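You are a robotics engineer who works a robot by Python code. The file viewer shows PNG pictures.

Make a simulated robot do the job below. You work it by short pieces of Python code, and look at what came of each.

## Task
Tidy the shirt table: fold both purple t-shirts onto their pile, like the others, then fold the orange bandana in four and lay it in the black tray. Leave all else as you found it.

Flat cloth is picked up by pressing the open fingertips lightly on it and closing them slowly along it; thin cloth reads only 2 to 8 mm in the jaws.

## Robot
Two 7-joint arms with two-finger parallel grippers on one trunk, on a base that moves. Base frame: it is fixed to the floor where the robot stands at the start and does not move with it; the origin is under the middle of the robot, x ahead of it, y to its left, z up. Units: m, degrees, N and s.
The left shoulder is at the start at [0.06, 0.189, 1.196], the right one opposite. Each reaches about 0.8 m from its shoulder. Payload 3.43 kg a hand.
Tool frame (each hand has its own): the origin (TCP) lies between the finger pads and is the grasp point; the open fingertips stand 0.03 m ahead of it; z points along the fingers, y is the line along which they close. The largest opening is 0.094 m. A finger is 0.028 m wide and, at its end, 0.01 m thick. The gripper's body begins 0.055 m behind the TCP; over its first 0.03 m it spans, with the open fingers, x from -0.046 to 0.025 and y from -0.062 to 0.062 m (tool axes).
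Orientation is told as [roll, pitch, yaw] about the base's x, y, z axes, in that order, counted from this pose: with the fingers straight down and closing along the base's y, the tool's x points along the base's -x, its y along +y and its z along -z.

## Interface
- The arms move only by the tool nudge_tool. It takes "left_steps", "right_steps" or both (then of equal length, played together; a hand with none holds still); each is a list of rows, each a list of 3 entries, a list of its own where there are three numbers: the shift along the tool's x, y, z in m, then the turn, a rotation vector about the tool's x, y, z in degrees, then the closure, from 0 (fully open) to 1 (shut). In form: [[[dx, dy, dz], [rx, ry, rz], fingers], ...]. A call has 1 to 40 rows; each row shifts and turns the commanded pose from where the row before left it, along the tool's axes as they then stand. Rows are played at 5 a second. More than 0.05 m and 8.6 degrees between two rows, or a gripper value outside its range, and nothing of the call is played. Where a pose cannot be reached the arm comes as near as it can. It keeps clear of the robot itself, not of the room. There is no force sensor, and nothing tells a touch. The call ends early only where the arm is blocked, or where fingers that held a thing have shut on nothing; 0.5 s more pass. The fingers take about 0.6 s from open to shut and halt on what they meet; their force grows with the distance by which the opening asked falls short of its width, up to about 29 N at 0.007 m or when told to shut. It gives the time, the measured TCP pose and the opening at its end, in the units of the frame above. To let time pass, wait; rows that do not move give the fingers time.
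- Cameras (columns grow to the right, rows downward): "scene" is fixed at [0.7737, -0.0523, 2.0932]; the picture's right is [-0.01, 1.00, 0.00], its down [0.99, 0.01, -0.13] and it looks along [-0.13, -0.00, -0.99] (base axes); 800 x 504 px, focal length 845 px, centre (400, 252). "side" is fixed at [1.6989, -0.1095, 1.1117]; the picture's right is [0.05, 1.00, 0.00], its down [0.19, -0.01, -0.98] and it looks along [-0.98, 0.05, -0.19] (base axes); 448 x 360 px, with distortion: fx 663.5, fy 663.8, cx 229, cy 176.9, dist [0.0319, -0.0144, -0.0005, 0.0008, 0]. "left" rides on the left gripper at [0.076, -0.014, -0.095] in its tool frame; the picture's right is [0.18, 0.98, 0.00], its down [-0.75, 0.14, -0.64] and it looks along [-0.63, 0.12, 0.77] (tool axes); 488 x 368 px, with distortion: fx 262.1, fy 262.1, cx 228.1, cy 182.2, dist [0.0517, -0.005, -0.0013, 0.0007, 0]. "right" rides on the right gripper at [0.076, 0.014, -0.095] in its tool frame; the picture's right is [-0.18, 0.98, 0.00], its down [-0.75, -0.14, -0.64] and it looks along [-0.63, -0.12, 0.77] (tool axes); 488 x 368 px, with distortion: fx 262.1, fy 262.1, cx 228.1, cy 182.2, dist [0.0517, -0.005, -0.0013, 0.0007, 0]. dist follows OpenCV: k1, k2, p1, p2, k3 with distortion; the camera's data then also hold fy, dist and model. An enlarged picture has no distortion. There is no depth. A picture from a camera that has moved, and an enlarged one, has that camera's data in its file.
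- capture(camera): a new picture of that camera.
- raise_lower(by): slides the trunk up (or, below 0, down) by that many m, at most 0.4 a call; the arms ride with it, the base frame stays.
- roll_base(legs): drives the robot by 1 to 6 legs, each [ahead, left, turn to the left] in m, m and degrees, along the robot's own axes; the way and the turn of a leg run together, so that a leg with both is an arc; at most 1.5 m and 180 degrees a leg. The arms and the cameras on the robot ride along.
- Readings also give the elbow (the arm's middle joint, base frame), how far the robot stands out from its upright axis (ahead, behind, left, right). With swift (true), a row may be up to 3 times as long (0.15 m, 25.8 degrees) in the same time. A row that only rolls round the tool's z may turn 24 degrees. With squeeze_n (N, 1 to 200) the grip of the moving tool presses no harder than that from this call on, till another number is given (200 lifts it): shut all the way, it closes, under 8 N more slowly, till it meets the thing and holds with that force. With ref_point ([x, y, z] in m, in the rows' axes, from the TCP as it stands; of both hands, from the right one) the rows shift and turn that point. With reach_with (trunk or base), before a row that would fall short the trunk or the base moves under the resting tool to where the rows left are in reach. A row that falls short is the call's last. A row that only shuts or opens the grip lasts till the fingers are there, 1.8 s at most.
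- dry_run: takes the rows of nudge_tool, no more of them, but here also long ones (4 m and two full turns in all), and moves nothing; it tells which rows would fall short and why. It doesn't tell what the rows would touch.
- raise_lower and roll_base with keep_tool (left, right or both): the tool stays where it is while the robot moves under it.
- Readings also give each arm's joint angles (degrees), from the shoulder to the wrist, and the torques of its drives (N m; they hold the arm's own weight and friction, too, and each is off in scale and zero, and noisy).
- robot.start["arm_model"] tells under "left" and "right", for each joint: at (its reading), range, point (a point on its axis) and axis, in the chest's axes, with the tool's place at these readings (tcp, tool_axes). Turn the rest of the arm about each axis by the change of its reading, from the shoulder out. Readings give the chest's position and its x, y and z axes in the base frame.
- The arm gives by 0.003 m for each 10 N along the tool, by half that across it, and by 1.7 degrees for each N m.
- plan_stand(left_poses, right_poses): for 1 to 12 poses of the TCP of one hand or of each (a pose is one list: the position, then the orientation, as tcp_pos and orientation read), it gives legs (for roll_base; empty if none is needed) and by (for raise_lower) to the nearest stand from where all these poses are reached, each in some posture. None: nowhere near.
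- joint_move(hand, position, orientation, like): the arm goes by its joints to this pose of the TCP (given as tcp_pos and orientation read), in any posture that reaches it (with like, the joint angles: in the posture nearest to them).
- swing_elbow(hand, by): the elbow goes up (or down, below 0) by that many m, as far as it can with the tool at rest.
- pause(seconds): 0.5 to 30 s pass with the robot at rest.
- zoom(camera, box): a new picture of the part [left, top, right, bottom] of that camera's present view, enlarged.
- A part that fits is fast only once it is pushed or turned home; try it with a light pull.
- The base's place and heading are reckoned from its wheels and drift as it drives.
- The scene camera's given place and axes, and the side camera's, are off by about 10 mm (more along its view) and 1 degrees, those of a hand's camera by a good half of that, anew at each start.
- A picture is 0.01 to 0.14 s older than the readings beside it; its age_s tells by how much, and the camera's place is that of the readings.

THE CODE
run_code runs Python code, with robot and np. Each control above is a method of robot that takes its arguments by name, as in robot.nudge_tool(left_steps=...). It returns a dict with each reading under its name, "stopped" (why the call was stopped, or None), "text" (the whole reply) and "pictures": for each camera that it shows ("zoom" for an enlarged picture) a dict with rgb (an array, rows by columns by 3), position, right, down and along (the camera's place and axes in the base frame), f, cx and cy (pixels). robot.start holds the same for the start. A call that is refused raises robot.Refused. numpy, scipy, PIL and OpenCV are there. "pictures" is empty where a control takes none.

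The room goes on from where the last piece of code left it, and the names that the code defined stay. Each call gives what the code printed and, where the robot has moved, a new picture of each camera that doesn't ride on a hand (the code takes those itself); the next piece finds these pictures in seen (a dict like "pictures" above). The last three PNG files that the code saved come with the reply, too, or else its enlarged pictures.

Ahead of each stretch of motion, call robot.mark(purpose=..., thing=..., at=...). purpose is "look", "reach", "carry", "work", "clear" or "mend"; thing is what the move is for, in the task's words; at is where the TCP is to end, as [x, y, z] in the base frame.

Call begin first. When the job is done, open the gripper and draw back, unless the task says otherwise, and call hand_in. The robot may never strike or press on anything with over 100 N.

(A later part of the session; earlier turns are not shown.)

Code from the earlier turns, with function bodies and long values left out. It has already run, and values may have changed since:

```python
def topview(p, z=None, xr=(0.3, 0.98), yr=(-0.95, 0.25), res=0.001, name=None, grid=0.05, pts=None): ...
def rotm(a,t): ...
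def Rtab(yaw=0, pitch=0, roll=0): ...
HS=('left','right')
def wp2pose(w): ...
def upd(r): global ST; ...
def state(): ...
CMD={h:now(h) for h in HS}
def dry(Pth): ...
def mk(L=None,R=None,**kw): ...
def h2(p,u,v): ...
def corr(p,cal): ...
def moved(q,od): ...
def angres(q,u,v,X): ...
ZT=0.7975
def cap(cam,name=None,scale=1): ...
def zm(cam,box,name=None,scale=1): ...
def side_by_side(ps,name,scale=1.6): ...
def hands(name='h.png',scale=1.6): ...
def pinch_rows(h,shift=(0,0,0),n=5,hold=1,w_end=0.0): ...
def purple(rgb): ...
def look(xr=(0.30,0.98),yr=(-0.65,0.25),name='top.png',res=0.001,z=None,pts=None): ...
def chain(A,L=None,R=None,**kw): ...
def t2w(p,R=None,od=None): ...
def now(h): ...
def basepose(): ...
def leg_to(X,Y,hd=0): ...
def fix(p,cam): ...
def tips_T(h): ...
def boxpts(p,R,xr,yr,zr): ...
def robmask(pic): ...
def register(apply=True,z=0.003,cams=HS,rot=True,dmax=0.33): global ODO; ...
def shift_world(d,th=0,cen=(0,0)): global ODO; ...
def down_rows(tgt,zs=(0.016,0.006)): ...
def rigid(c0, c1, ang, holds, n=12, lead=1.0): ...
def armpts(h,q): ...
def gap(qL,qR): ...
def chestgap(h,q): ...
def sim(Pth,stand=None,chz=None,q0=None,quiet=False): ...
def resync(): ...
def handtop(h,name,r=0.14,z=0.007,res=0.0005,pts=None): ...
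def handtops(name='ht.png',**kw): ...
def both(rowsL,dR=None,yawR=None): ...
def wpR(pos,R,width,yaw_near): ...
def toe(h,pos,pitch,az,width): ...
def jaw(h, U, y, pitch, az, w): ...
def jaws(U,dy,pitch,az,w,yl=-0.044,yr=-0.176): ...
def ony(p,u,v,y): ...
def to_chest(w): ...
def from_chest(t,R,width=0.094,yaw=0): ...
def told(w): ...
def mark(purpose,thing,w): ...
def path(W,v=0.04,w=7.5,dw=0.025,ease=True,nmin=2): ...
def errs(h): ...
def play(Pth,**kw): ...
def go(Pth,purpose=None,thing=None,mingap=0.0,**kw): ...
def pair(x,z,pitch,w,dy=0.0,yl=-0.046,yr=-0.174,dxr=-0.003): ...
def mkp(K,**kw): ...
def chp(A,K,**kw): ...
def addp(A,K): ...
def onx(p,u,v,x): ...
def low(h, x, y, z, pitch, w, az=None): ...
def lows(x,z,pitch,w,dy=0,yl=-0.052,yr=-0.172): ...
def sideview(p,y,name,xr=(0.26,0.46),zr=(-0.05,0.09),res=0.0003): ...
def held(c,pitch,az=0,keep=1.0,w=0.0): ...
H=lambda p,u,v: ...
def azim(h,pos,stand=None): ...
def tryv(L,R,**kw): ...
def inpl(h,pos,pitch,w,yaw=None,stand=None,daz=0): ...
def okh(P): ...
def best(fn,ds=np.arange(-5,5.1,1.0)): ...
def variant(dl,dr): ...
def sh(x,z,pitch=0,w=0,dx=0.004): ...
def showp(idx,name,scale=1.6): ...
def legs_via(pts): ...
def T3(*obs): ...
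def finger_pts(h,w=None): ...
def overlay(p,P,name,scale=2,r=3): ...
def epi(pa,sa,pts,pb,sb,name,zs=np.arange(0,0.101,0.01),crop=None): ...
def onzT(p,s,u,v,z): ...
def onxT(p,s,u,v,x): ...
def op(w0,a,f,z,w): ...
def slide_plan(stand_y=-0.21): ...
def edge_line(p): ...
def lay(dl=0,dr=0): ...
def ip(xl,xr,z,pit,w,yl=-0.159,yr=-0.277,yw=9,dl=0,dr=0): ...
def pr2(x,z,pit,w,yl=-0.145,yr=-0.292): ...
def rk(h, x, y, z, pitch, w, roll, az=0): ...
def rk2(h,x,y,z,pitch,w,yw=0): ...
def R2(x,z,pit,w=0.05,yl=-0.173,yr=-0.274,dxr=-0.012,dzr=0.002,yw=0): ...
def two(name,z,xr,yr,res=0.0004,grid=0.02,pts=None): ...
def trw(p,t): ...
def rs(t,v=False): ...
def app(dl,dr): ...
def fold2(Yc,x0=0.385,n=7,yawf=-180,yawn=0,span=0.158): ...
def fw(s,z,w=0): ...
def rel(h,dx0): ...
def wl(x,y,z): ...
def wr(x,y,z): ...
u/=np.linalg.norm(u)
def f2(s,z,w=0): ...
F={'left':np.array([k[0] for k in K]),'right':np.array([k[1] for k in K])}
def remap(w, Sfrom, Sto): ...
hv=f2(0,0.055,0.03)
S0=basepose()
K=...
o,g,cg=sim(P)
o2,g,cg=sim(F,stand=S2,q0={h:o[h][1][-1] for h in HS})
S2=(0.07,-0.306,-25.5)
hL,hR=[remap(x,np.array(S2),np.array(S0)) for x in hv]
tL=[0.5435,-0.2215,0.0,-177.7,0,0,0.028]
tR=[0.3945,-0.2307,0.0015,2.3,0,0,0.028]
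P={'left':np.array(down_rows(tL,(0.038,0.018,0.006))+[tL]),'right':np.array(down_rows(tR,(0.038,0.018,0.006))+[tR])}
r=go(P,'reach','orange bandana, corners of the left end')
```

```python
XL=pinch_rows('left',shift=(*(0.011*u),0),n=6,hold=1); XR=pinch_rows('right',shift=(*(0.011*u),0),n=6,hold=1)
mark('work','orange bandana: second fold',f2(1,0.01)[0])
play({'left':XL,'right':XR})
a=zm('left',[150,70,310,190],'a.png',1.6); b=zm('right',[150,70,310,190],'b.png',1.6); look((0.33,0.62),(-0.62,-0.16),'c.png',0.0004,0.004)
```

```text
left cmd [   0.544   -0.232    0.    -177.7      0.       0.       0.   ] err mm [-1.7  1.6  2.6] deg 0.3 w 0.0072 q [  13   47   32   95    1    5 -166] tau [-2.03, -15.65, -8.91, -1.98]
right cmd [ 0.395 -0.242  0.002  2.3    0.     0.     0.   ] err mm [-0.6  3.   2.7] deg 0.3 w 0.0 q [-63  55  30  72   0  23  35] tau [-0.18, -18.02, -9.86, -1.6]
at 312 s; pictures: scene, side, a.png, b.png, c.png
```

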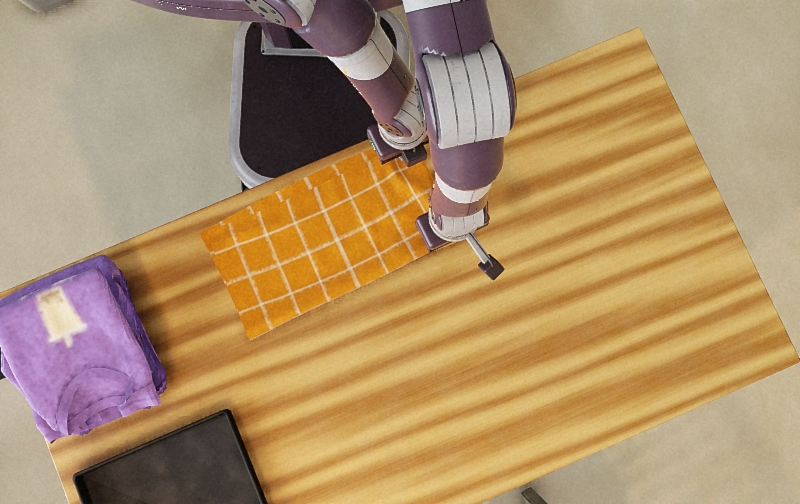

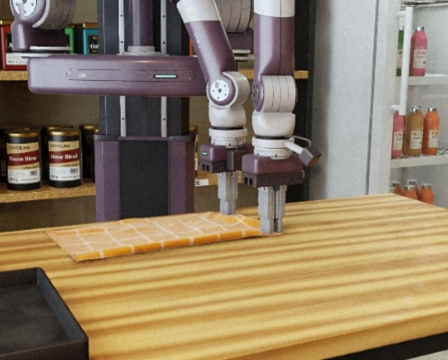

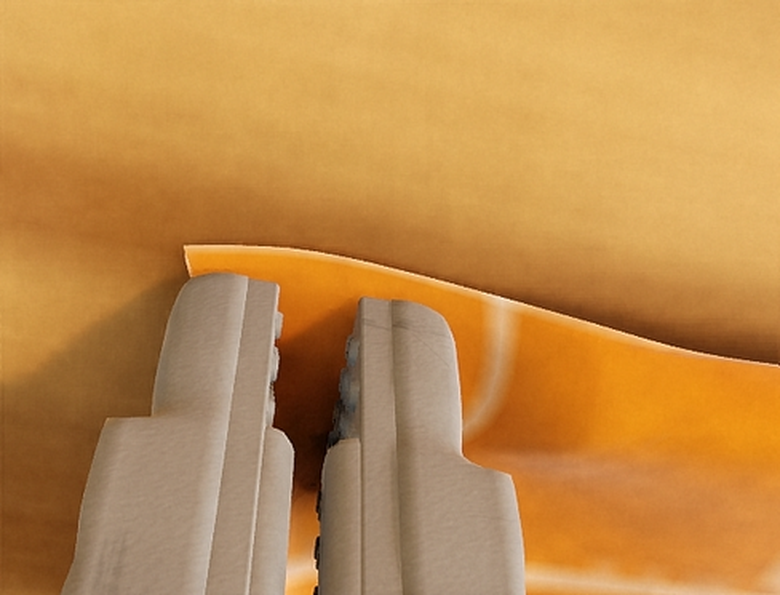

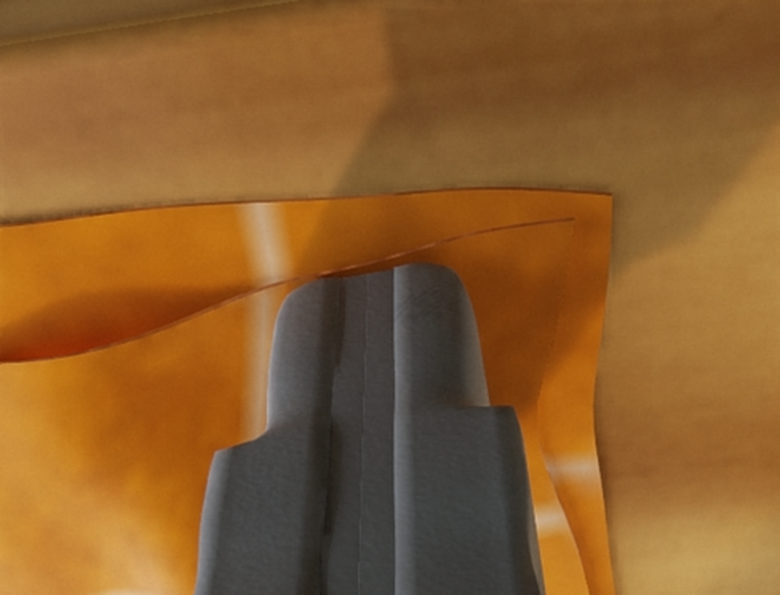

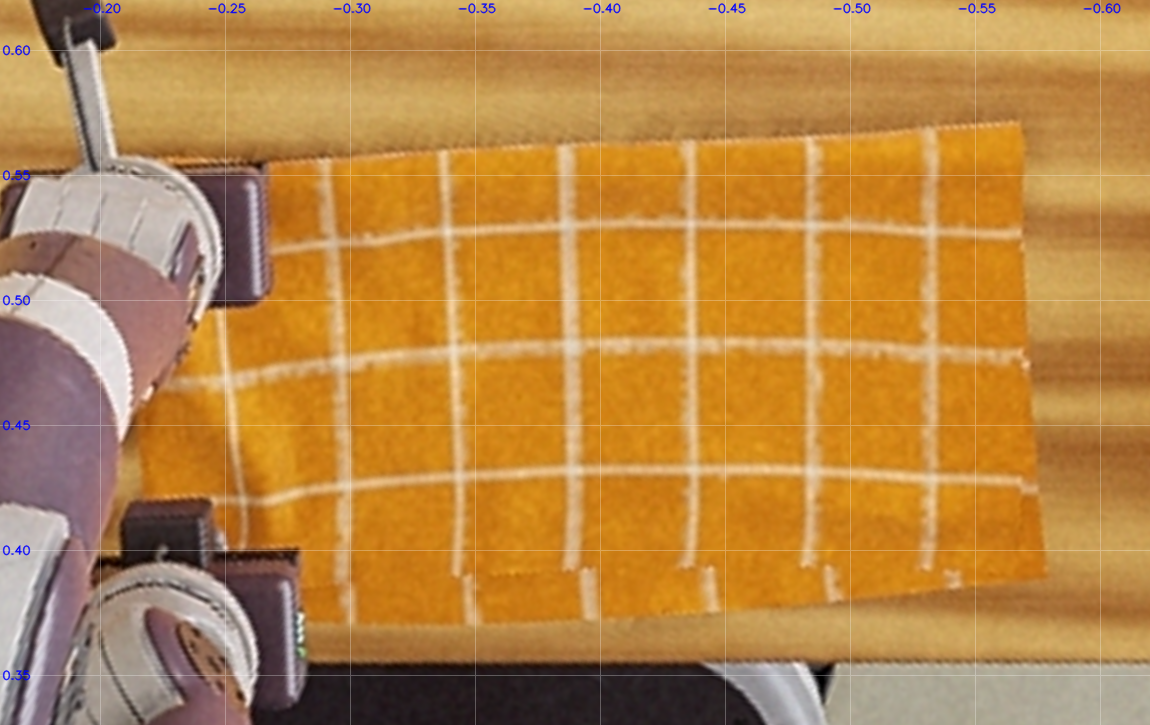

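```python
a=zm('left',[180,100,260,200],'a.png',1.5); d=zm('side',[205,190,305,250],'b.png',2); b=zm('right',[190,90,290,190],'c.png',1.5)
```

```text
at 312 s; pictures: a.png, b.png, c.png
```

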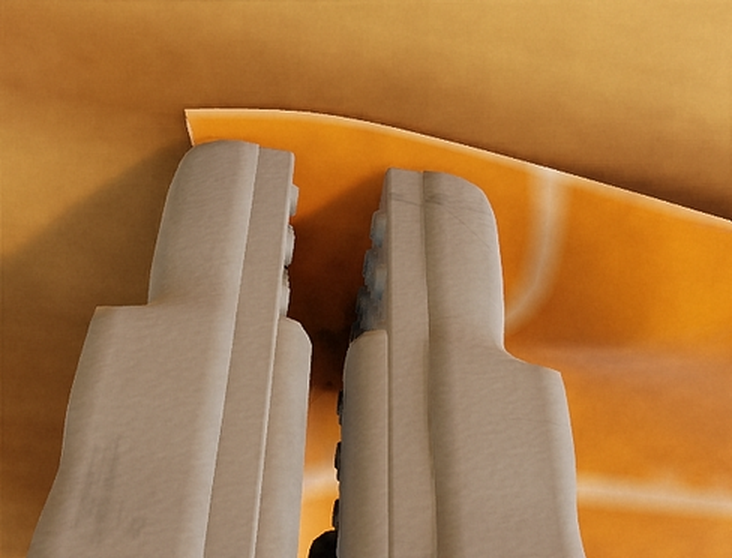

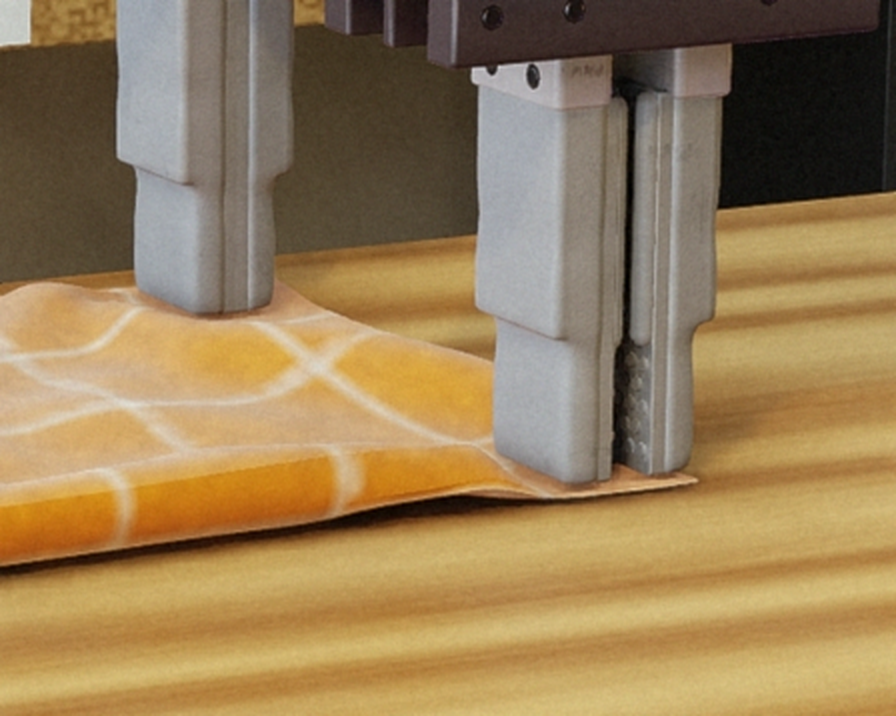

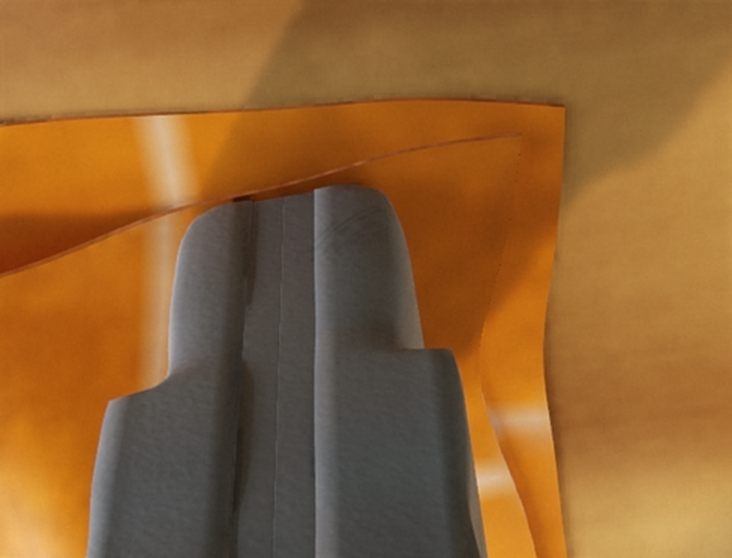

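```python
L=CMD['left'].copy(); R=CMD['right'].copy()
XL=np.array([[*L[:2],z,*L[3:]] for z in (0.007,0.012,0.014,0.014)])
XR=np.array([[R[0],R[1]+0.002,0.008,*R[3:6],0.0],[R[0]+0.001,R[1]+0.001,0.014,*R[3:6],0.015],[0.3965,-0.243,0.017,*R[3:6],0.032],[0.397,-0.2445,0.017,*R[3:6],0.04]])
r=go({'left':XL,'right':XR},'mend','orange bandana: pinch the left end anew')
a=zm('left',[130,50,330,200],'a.png',1.6); b=zm('right',[110,50,350,200],'c.png',1.6); d=zm('side',[165,180,305,260],'b.png',2)
```

```text
SIM n 4 ik {'left': 0.0002, 'right': 0.0001} arm gap [0.023 0.024 0.025 0.026] chest gap {'left': 0.194, 'right': 0.052}
DRY: every row is in reach
left cmd [   0.544   -0.232    0.014 -177.7      0.       0.       0.   ] err mm [-1.9  0.8  0.5] deg 0.3 w 0.0016 q [  13   45   32   97    2    6 -167] tau [-1.3, -18.49, -10.66, -2.33]
right cmd [ 0.397 -0.244  0.017  2.3    0.     0.     0.04 ] err mm [-2.   0.9  0.9] deg 0.2 w 0.0403 q [-62  52  30  74   0  24  35] tau [-0.75, -20.91, -12.46, -2.47]
at 314 s; pictures: scene, side, a.png, c.png, b.png
```

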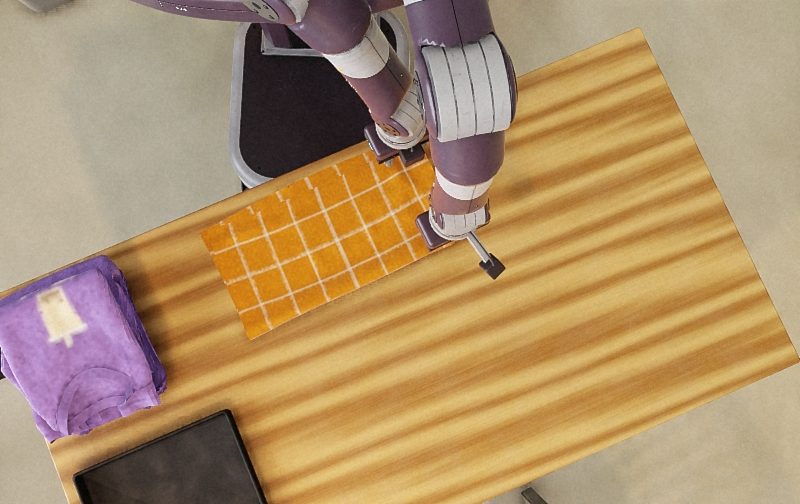

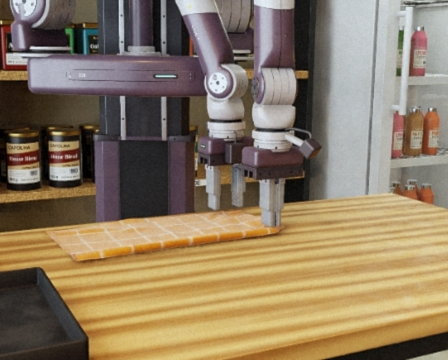

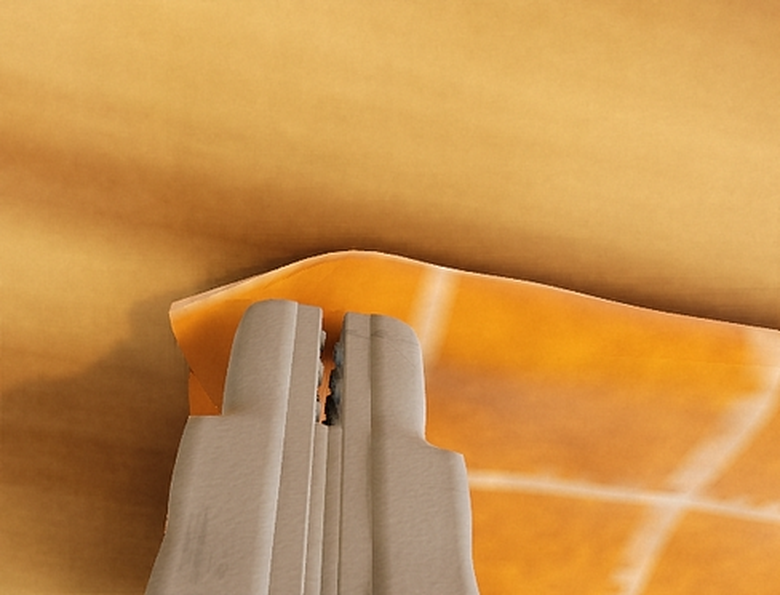

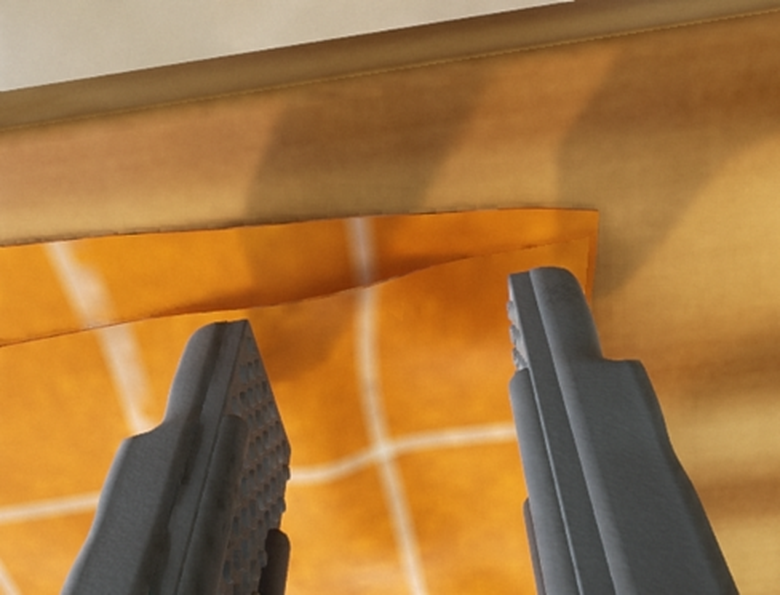

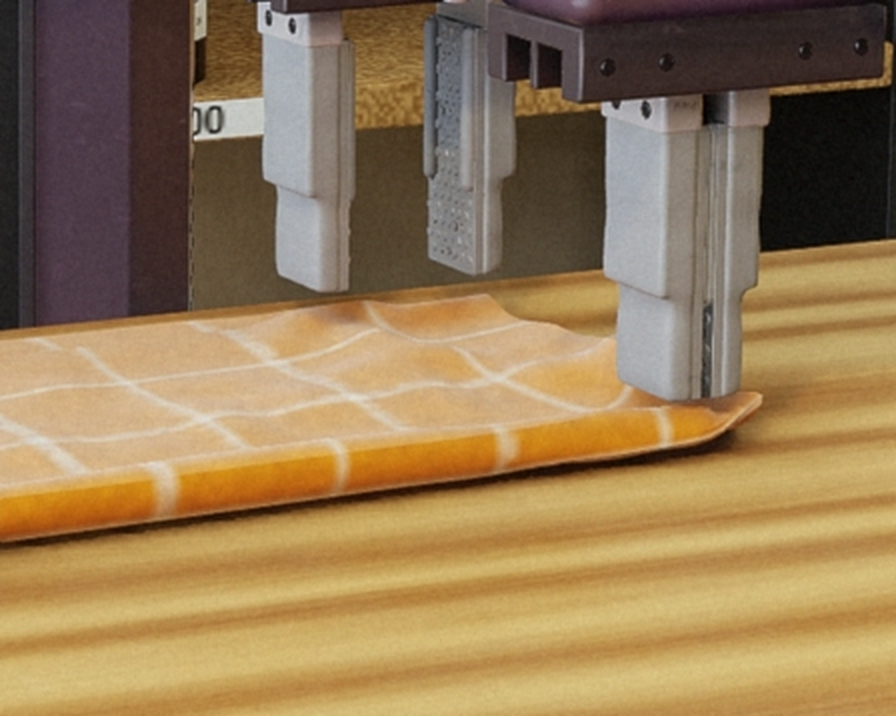

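```python
L=CMD['left'].copy(); L[2]=0.011
tR=[0.398,-0.2415,0.0008,2.3,0,0,0.036]
XR=np.array(down_rows(tR,(0.010,0.004))+[tR])
r=go({'left':np.array([L]*4),'right':XR},'mend','orange bandana: pinch the left end anew')
b=zm('right',[110,50,350,200],'a.png',1.6)
play({'right':pinch_rows('right',shift=(*(0.012*u),0),n=8,hold=1)})
b=zm('right',[130,60,330,200],'c.png',1.6); d=zm('side',[165,180,305,260],'b.png',2)
```

```text
SIM n 4 ik {'left': 0.0002, 'right': 0.0003} arm gap [0.025 0.026 0.027 0.027] chest gap {'left': 0.195, 'right': 0.057}
DRY: every row is in reach
left cmd [   0.544   -0.232    0.011 -177.7      0.       0.       0.   ] err mm [-1.5  0.7  0.6] deg 0.3 w 0.0016 q [  13   45   32   96    2    5 -168] tau [-1.77, -19.56, -10.31, -2.01]
right cmd [ 0.398 -0.242  0.001  2.3    0.     0.     0.036] err mm [-1.5  1.1  3.2] deg 0.2 w 0.0363 q [-62  55  29  71   0  24  35] tau [-0.96, -17.83, -10.69, -2.25]
right cmd [ 0.398 -0.253  0.001  2.3    0.     0.     0.   ] err mm [-1.4  2.7  3.3] deg 0.4 w 0.0 q [-61  54  30  73   0  22  33] tau [0.05, -15.91, -8.0, -0.92]
at 317 s; pictures: scene, side, a.png, c.png, b.png
```

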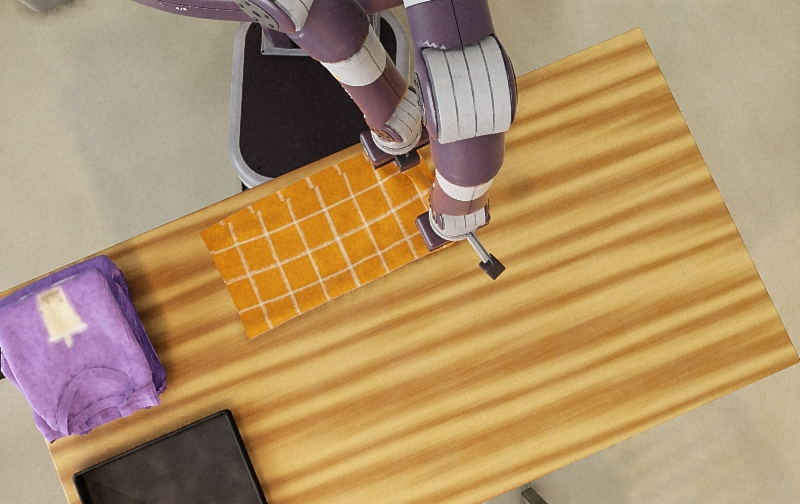

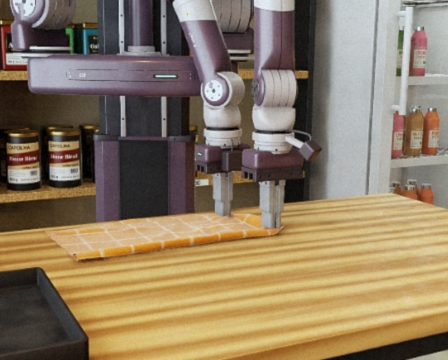

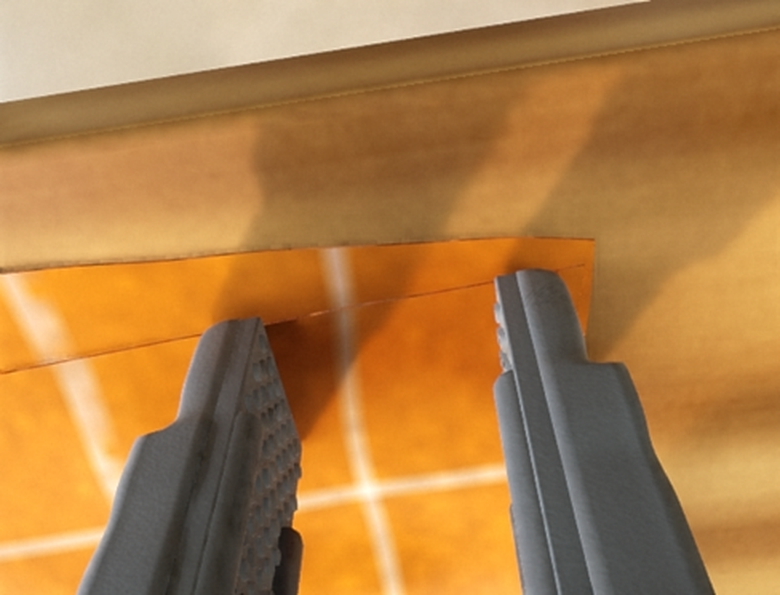

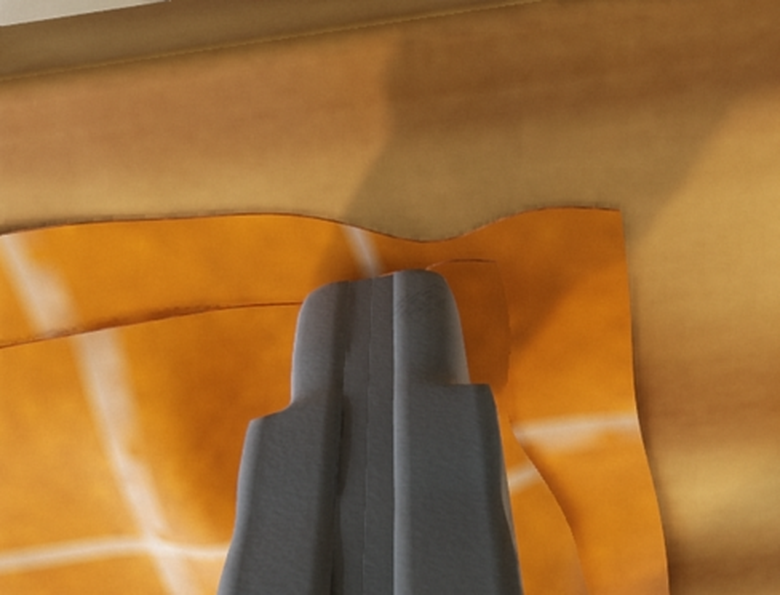

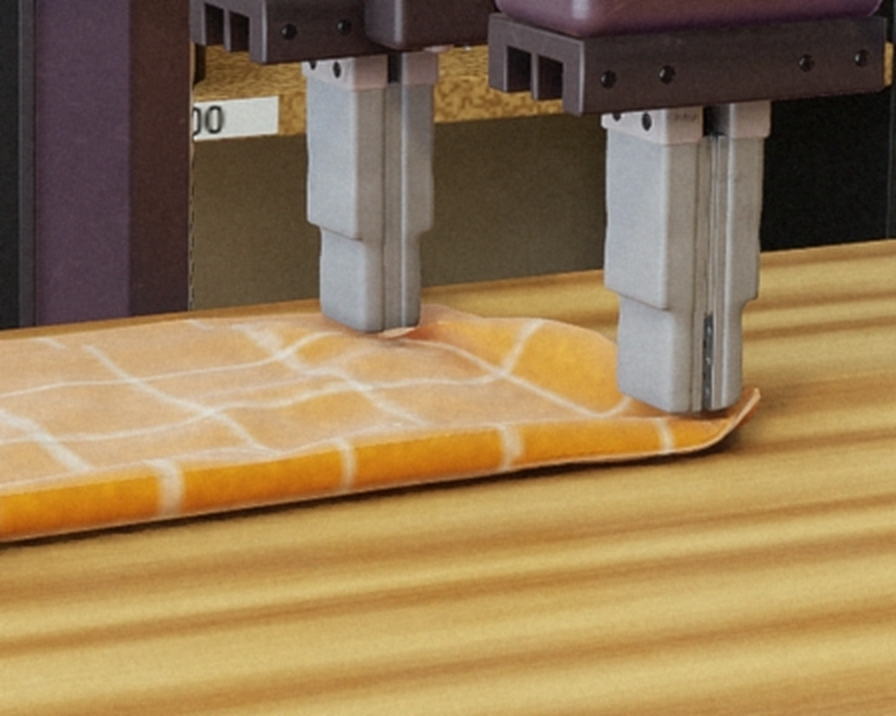

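```python
R=CMD['right'].copy()
XR=np.array([[*R[:2],z,*R[3:]] for z in (0.007,0.013,0.017)])
r=go({'right':XR},'mend','orange bandana: pinch the left end anew')
b=zm('right',[110,50,350,200],'c.png',1.8); d=zm('side',[165,180,305,260],'b.png',2); a=zm('left',[130,50,330,200],'a.png',1.6)
```

```text
SIM n 3 ik {'left': 0.0002, 'right': 0.0001} arm gap [0.032 0.032 0.031] chest gap {'left': 0.195, 'right': 0.057}
DRY: every row is in reach
right cmd [ 0.398 -0.253  0.017  2.3    0.     0.     0.   ] err mm [-2.3  0.9  0.9] deg 0.3 w 0.0 q [-61  52  30  75   0  23  33] tau [-1.02, -19.51, -12.81, -2.72]
at 318 s; pictures: scene, side, c.png, b.png, a.png
```

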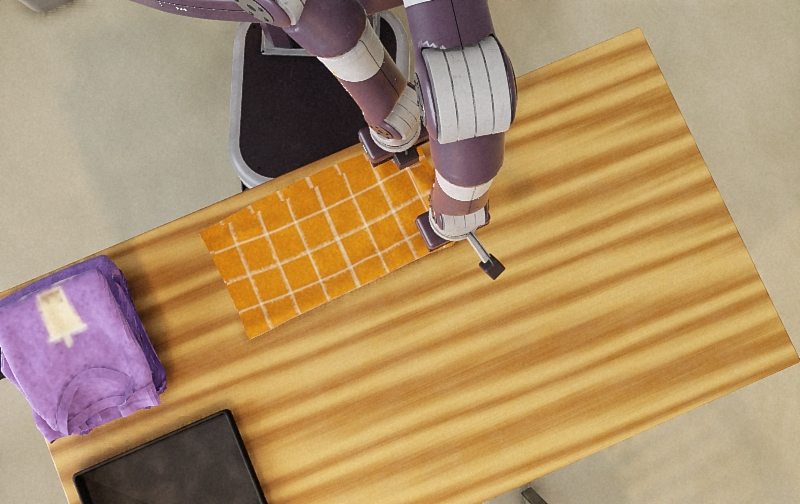

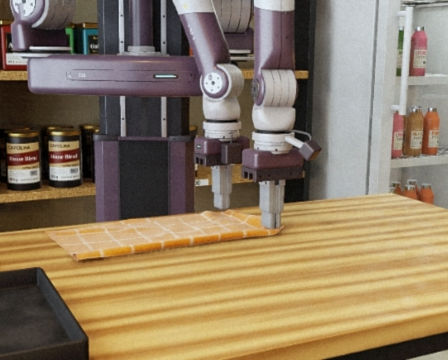

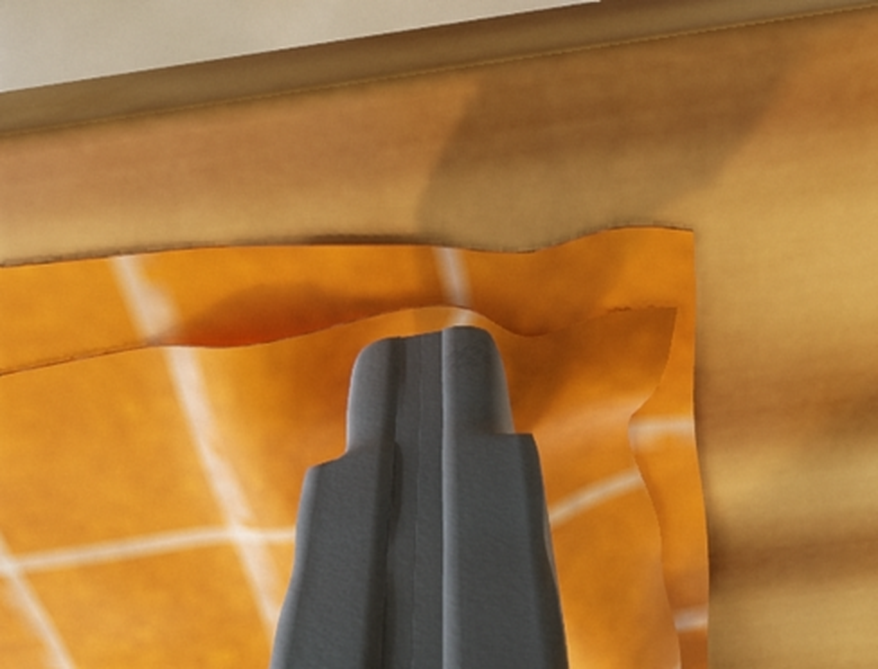

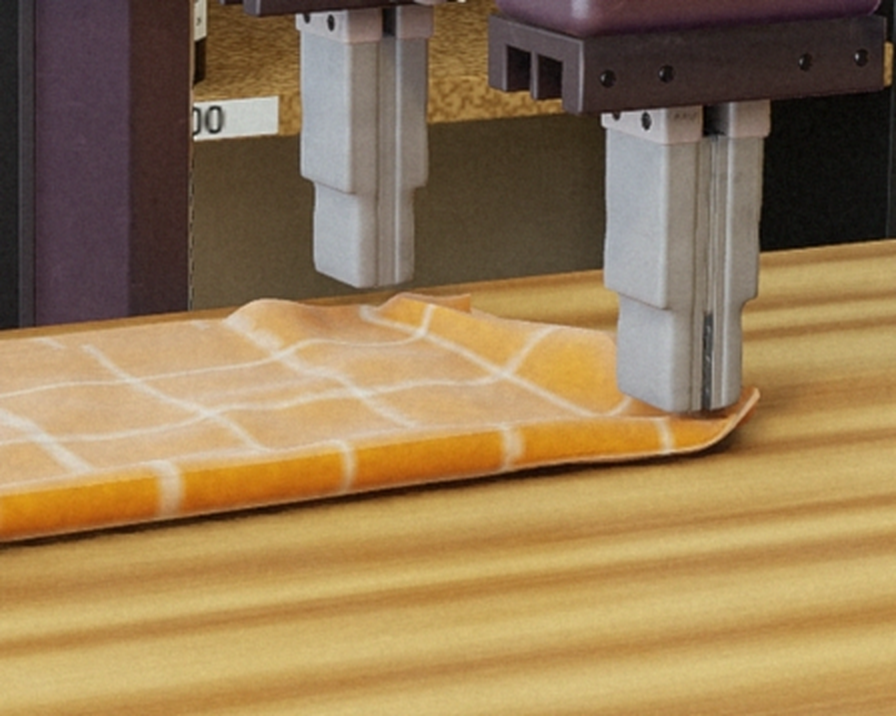

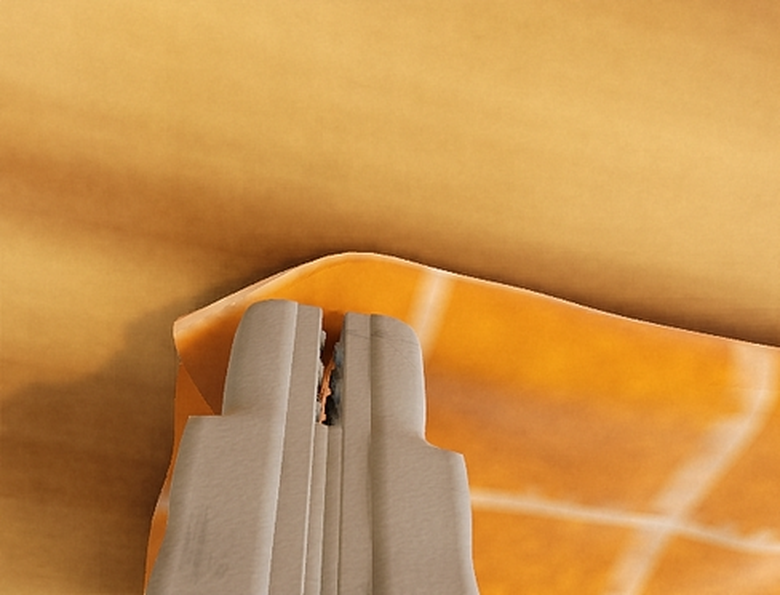

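```python
topview(b,z=ZT+0.003,xr=(0.35,0.45),yr=(-0.32,-0.19),res=0.00012,name='a.png',grid=0.01,pts=tips_T('right'))
pl=cap('left'); a2=zm('left',[110,150,260,260],'c.png',1.6)
sz=zm('scene',[340,120,460,200],'b.png',1.6)
```

```text
at 318 s; pictures: a.png, c.png, b.png
```

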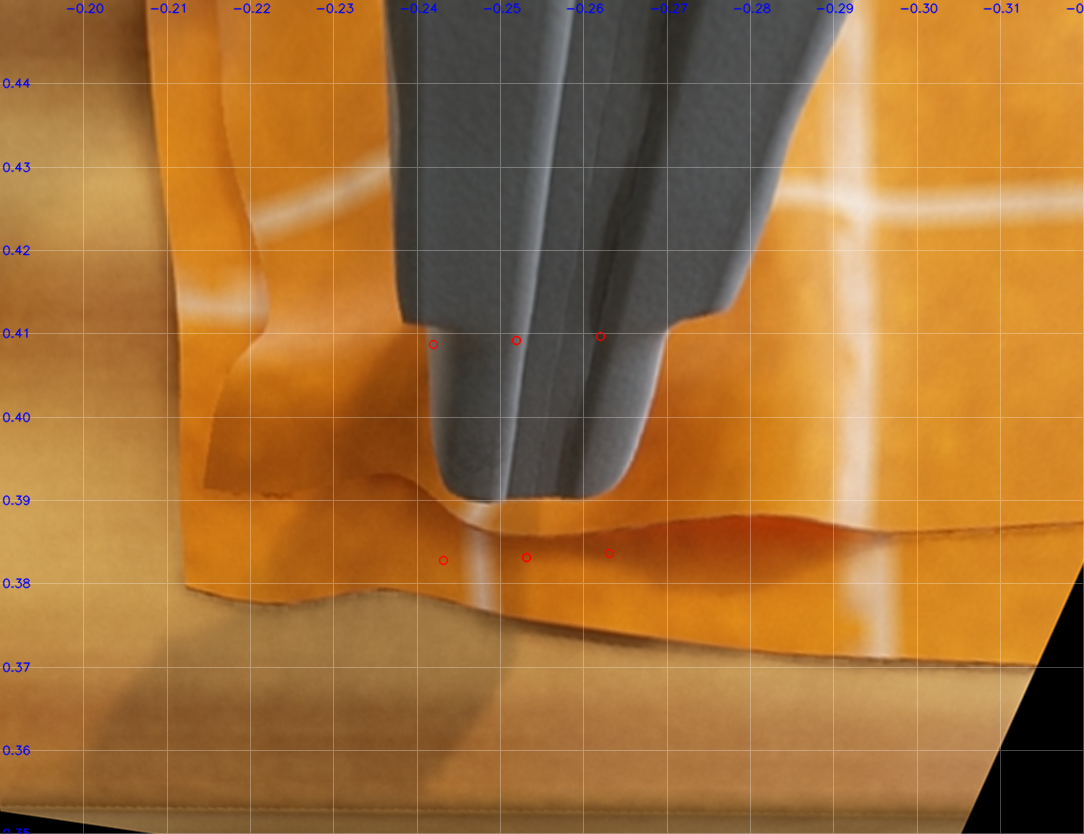

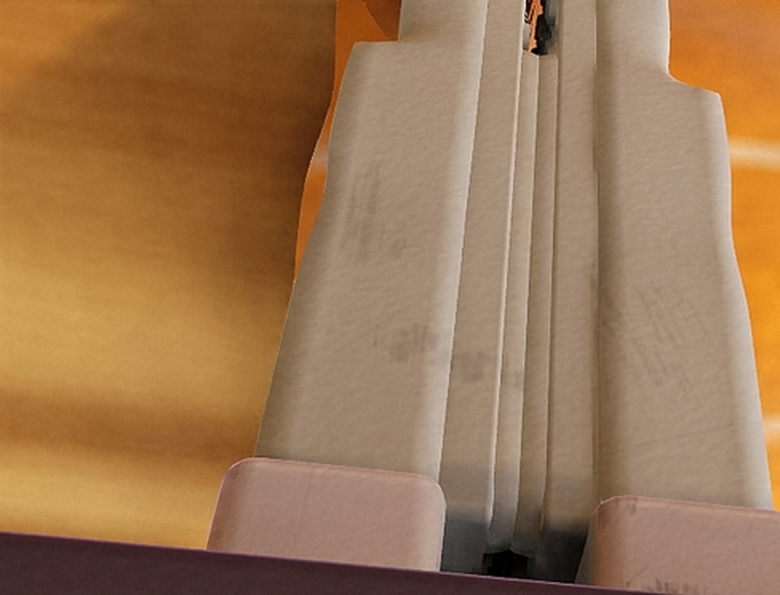

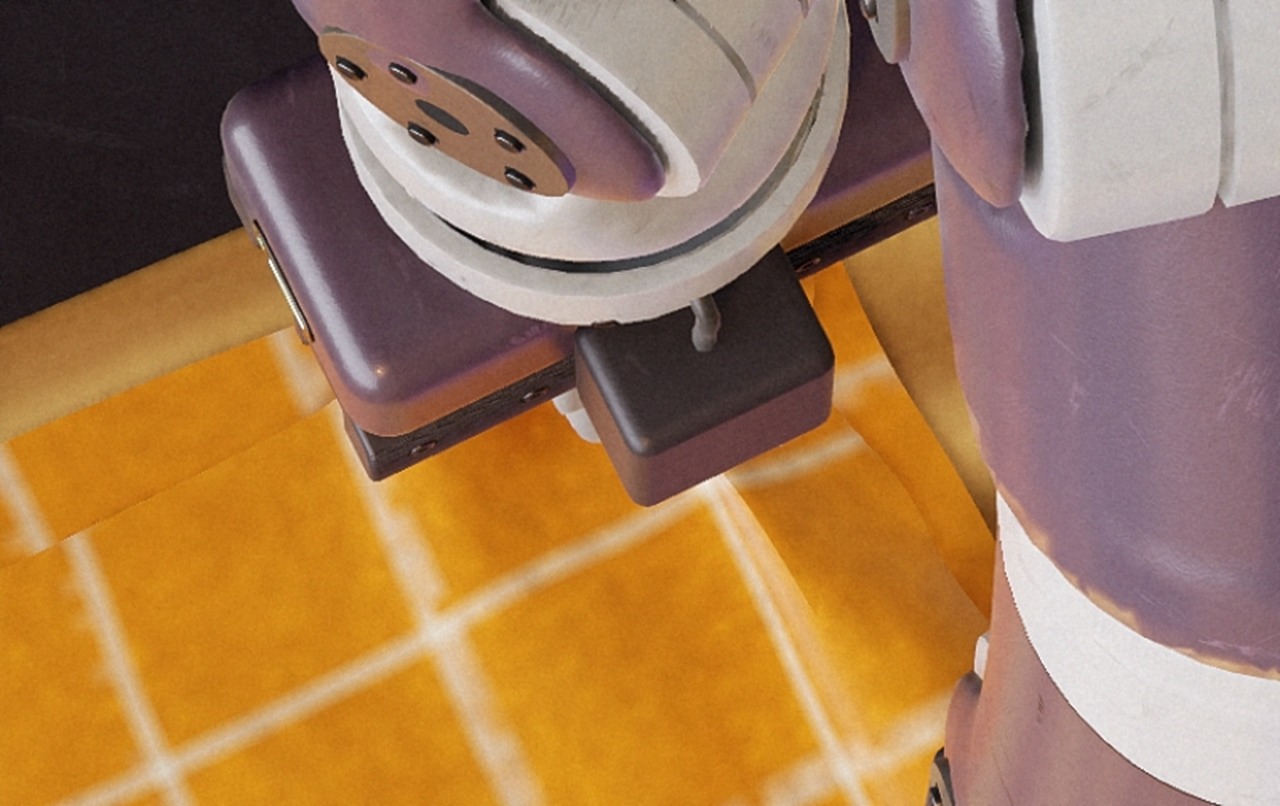

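```python
tR=[0.3945,-0.2405,0.0016,2.3,2.0,0,0.033]
XR=np.array([[0.397,-0.247,0.018,2.3,0.7,0,0.018],[0.395,-0.2415,0.016,2.3,1.5,0,0.033],[0.3945,-0.2405,0.011,2.3,2,0,0.033],[0.3945,-0.2405,0.005,2.3,2,0,0.033],tR,tR])
r=go({'right':XR},'mend','orange bandana: pinch the left end anew')
b=zm('right',[130,60,330,200],'a.png',1.6)
PR=pinch_rows('right',shift=(*(0.008*u),0),n=7,hold=1)
play({'right':PR[:3]})
b=zm('right',[130,60,330,200],'c.png',1.6); d=zm('side',[165,180,305,260],'b.png',2)
```

```text
SIM n 6 ik {'left': 0.0002, 'right': 0.0003} arm gap [0.027 0.023 0.022 0.023 0.023 0.023] chest gap {'left': 0.195, 'right': 0.051}
DRY: every row is in reach
right cmd [ 0.394 -0.24   0.002  2.3    2.     0.     0.033] err mm [-2.7  0.7  2.6] deg 0.2 w 0.0331 q [-64  54  31  73  -4  21  40] tau [-1.42, -17.66, -11.21, -2.34]
right cmd [ 0.395 -0.244  0.002  2.3    2.     0.     0.019] err mm [-1.9  1.9  2.5] deg 0.3 w 0.0172 q [-63  53  31  74  -4  20  39] tau [-0.19, -17.72, -9.54, -1.45]
at 320 s; pictures: scene, side, a.png, c.png, b.png
```

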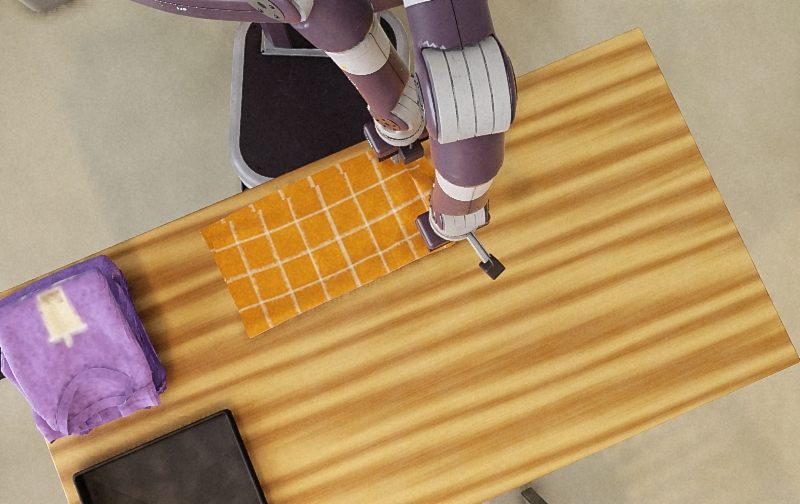

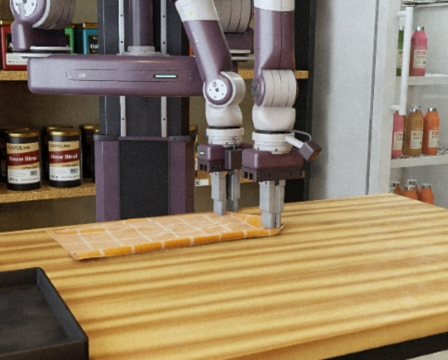

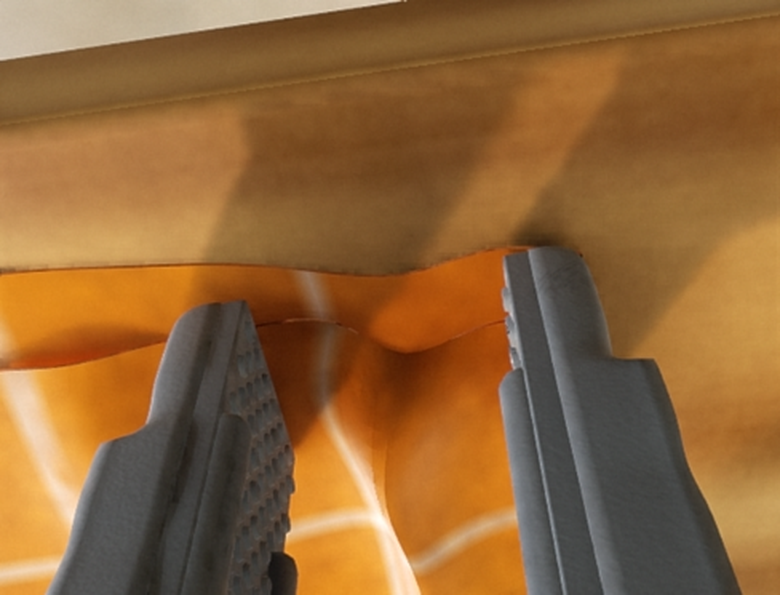

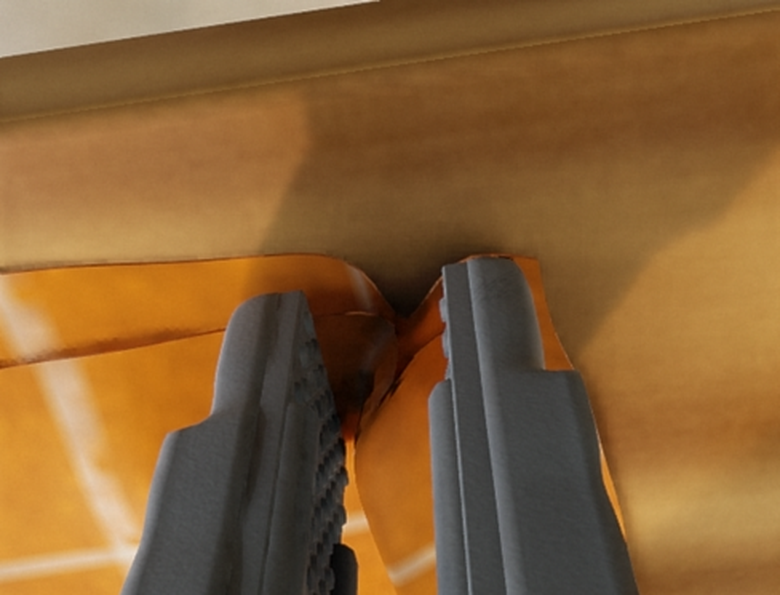

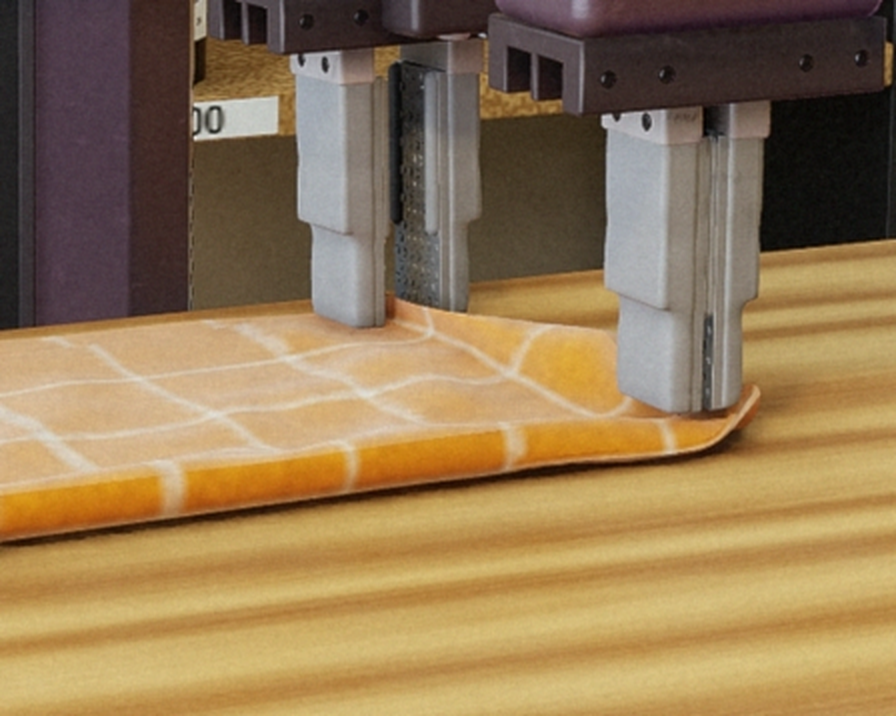

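```python
play({'right':PR[3:]})
b=zm('right',[130,60,330,200],'c.png',1.6); look((0.33,0.62),(-0.62,-0.16),'a.png',0.0004,0.004)
```

```text
right cmd [ 0.395 -0.248  0.002  2.3    2.     0.     0.   ] err mm [-1.3  2.6  2.5] deg 0.4 w 0.0021 q [-63  53  32  74  -3  20  38] tau [0.0, -17.75, -10.02, -1.74]
at 321 s; pictures: scene, side, c.png, a.png
```

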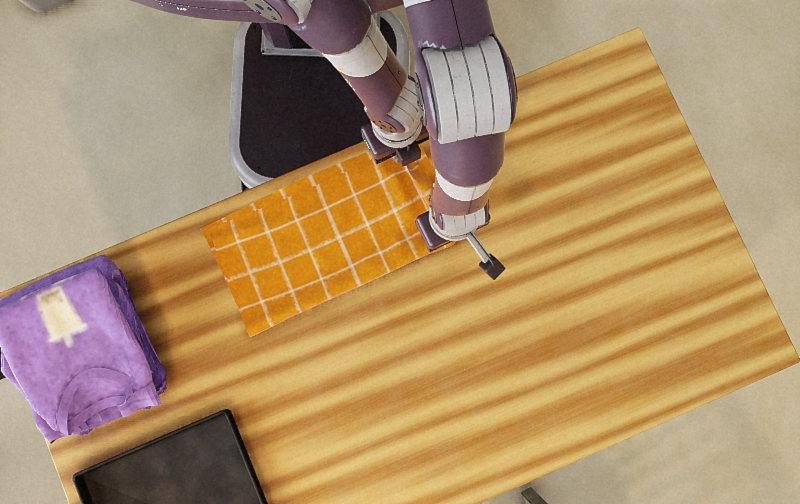

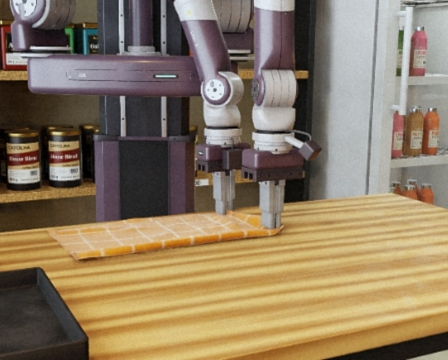

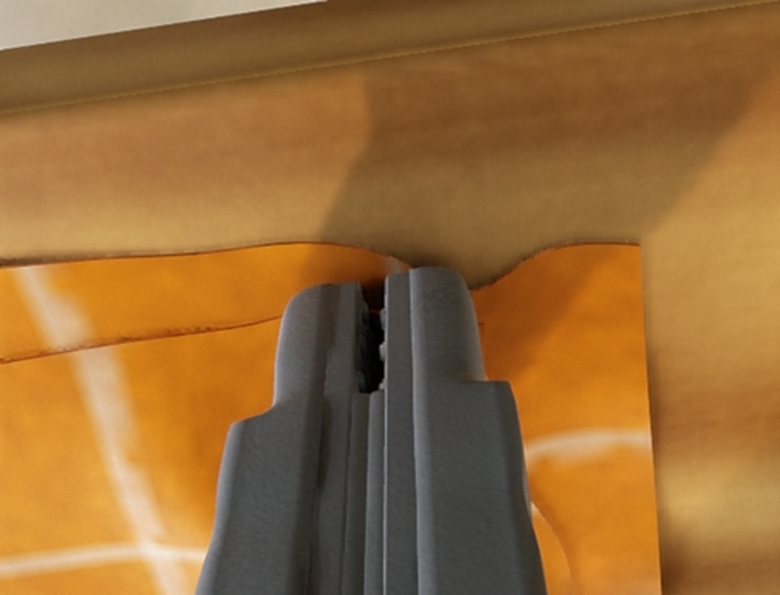

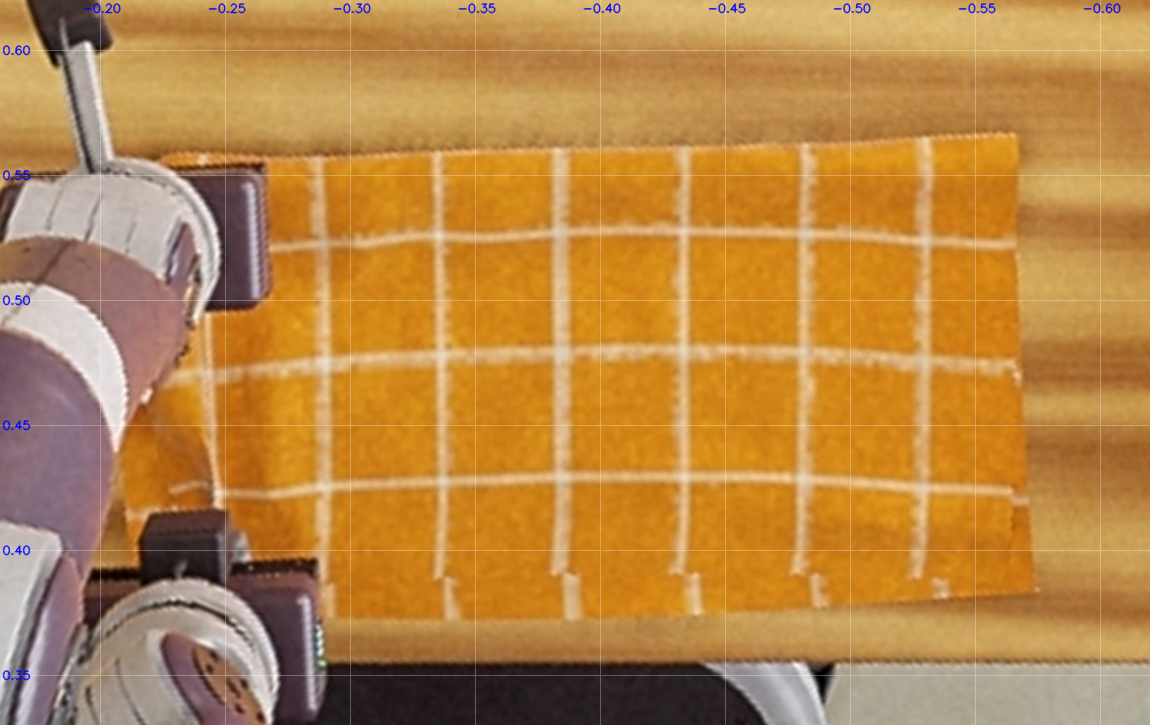

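```python
XR=np.array([[0.3955,-0.248,0.007,2.3,1.7,0,0.010],[0.396,-0.246,0.010,2.3,1.2,-0.2,0.026],[0.397,-0.243,0.014,2.3,0.8,-0.5,0.042],[0.398,-0.2425,0.014,2.3,0.6,-0.6,0.046]])
r=go({'right':XR},'mend','orange bandana: pinch both layers of the near corner')
b=zm('right',[110,50,350,200],'c.png',1.8)
topview(b,z=ZT+0.002,xr=(0.35,0.45),yr=(-0.32,-0.19),res=0.00012,name='a.png',grid=0.01,pts=tips_T('right'))
d=zm('side',[165,180,305,260],'b.png',2)
```

```text
SIM n 4 ik {'left': 0.0002, 'right': 0.0001} arm gap [0.027 0.026 0.024 0.024] chest gap {'left': 0.195, 'right': 0.054}
DRY: every row is in reach
right cmd [ 0.398 -0.242  0.014  2.3    0.6   -0.6    0.046] err mm [-2.1  1.4  0.8] deg 0.3 w 0.0456 q [-63  53  30  73  -2  24  37] tau [-0.51, -20.18, -12.77, -2.69]
at 322 s; pictures: scene, side, c.png, a.png, b.png
```

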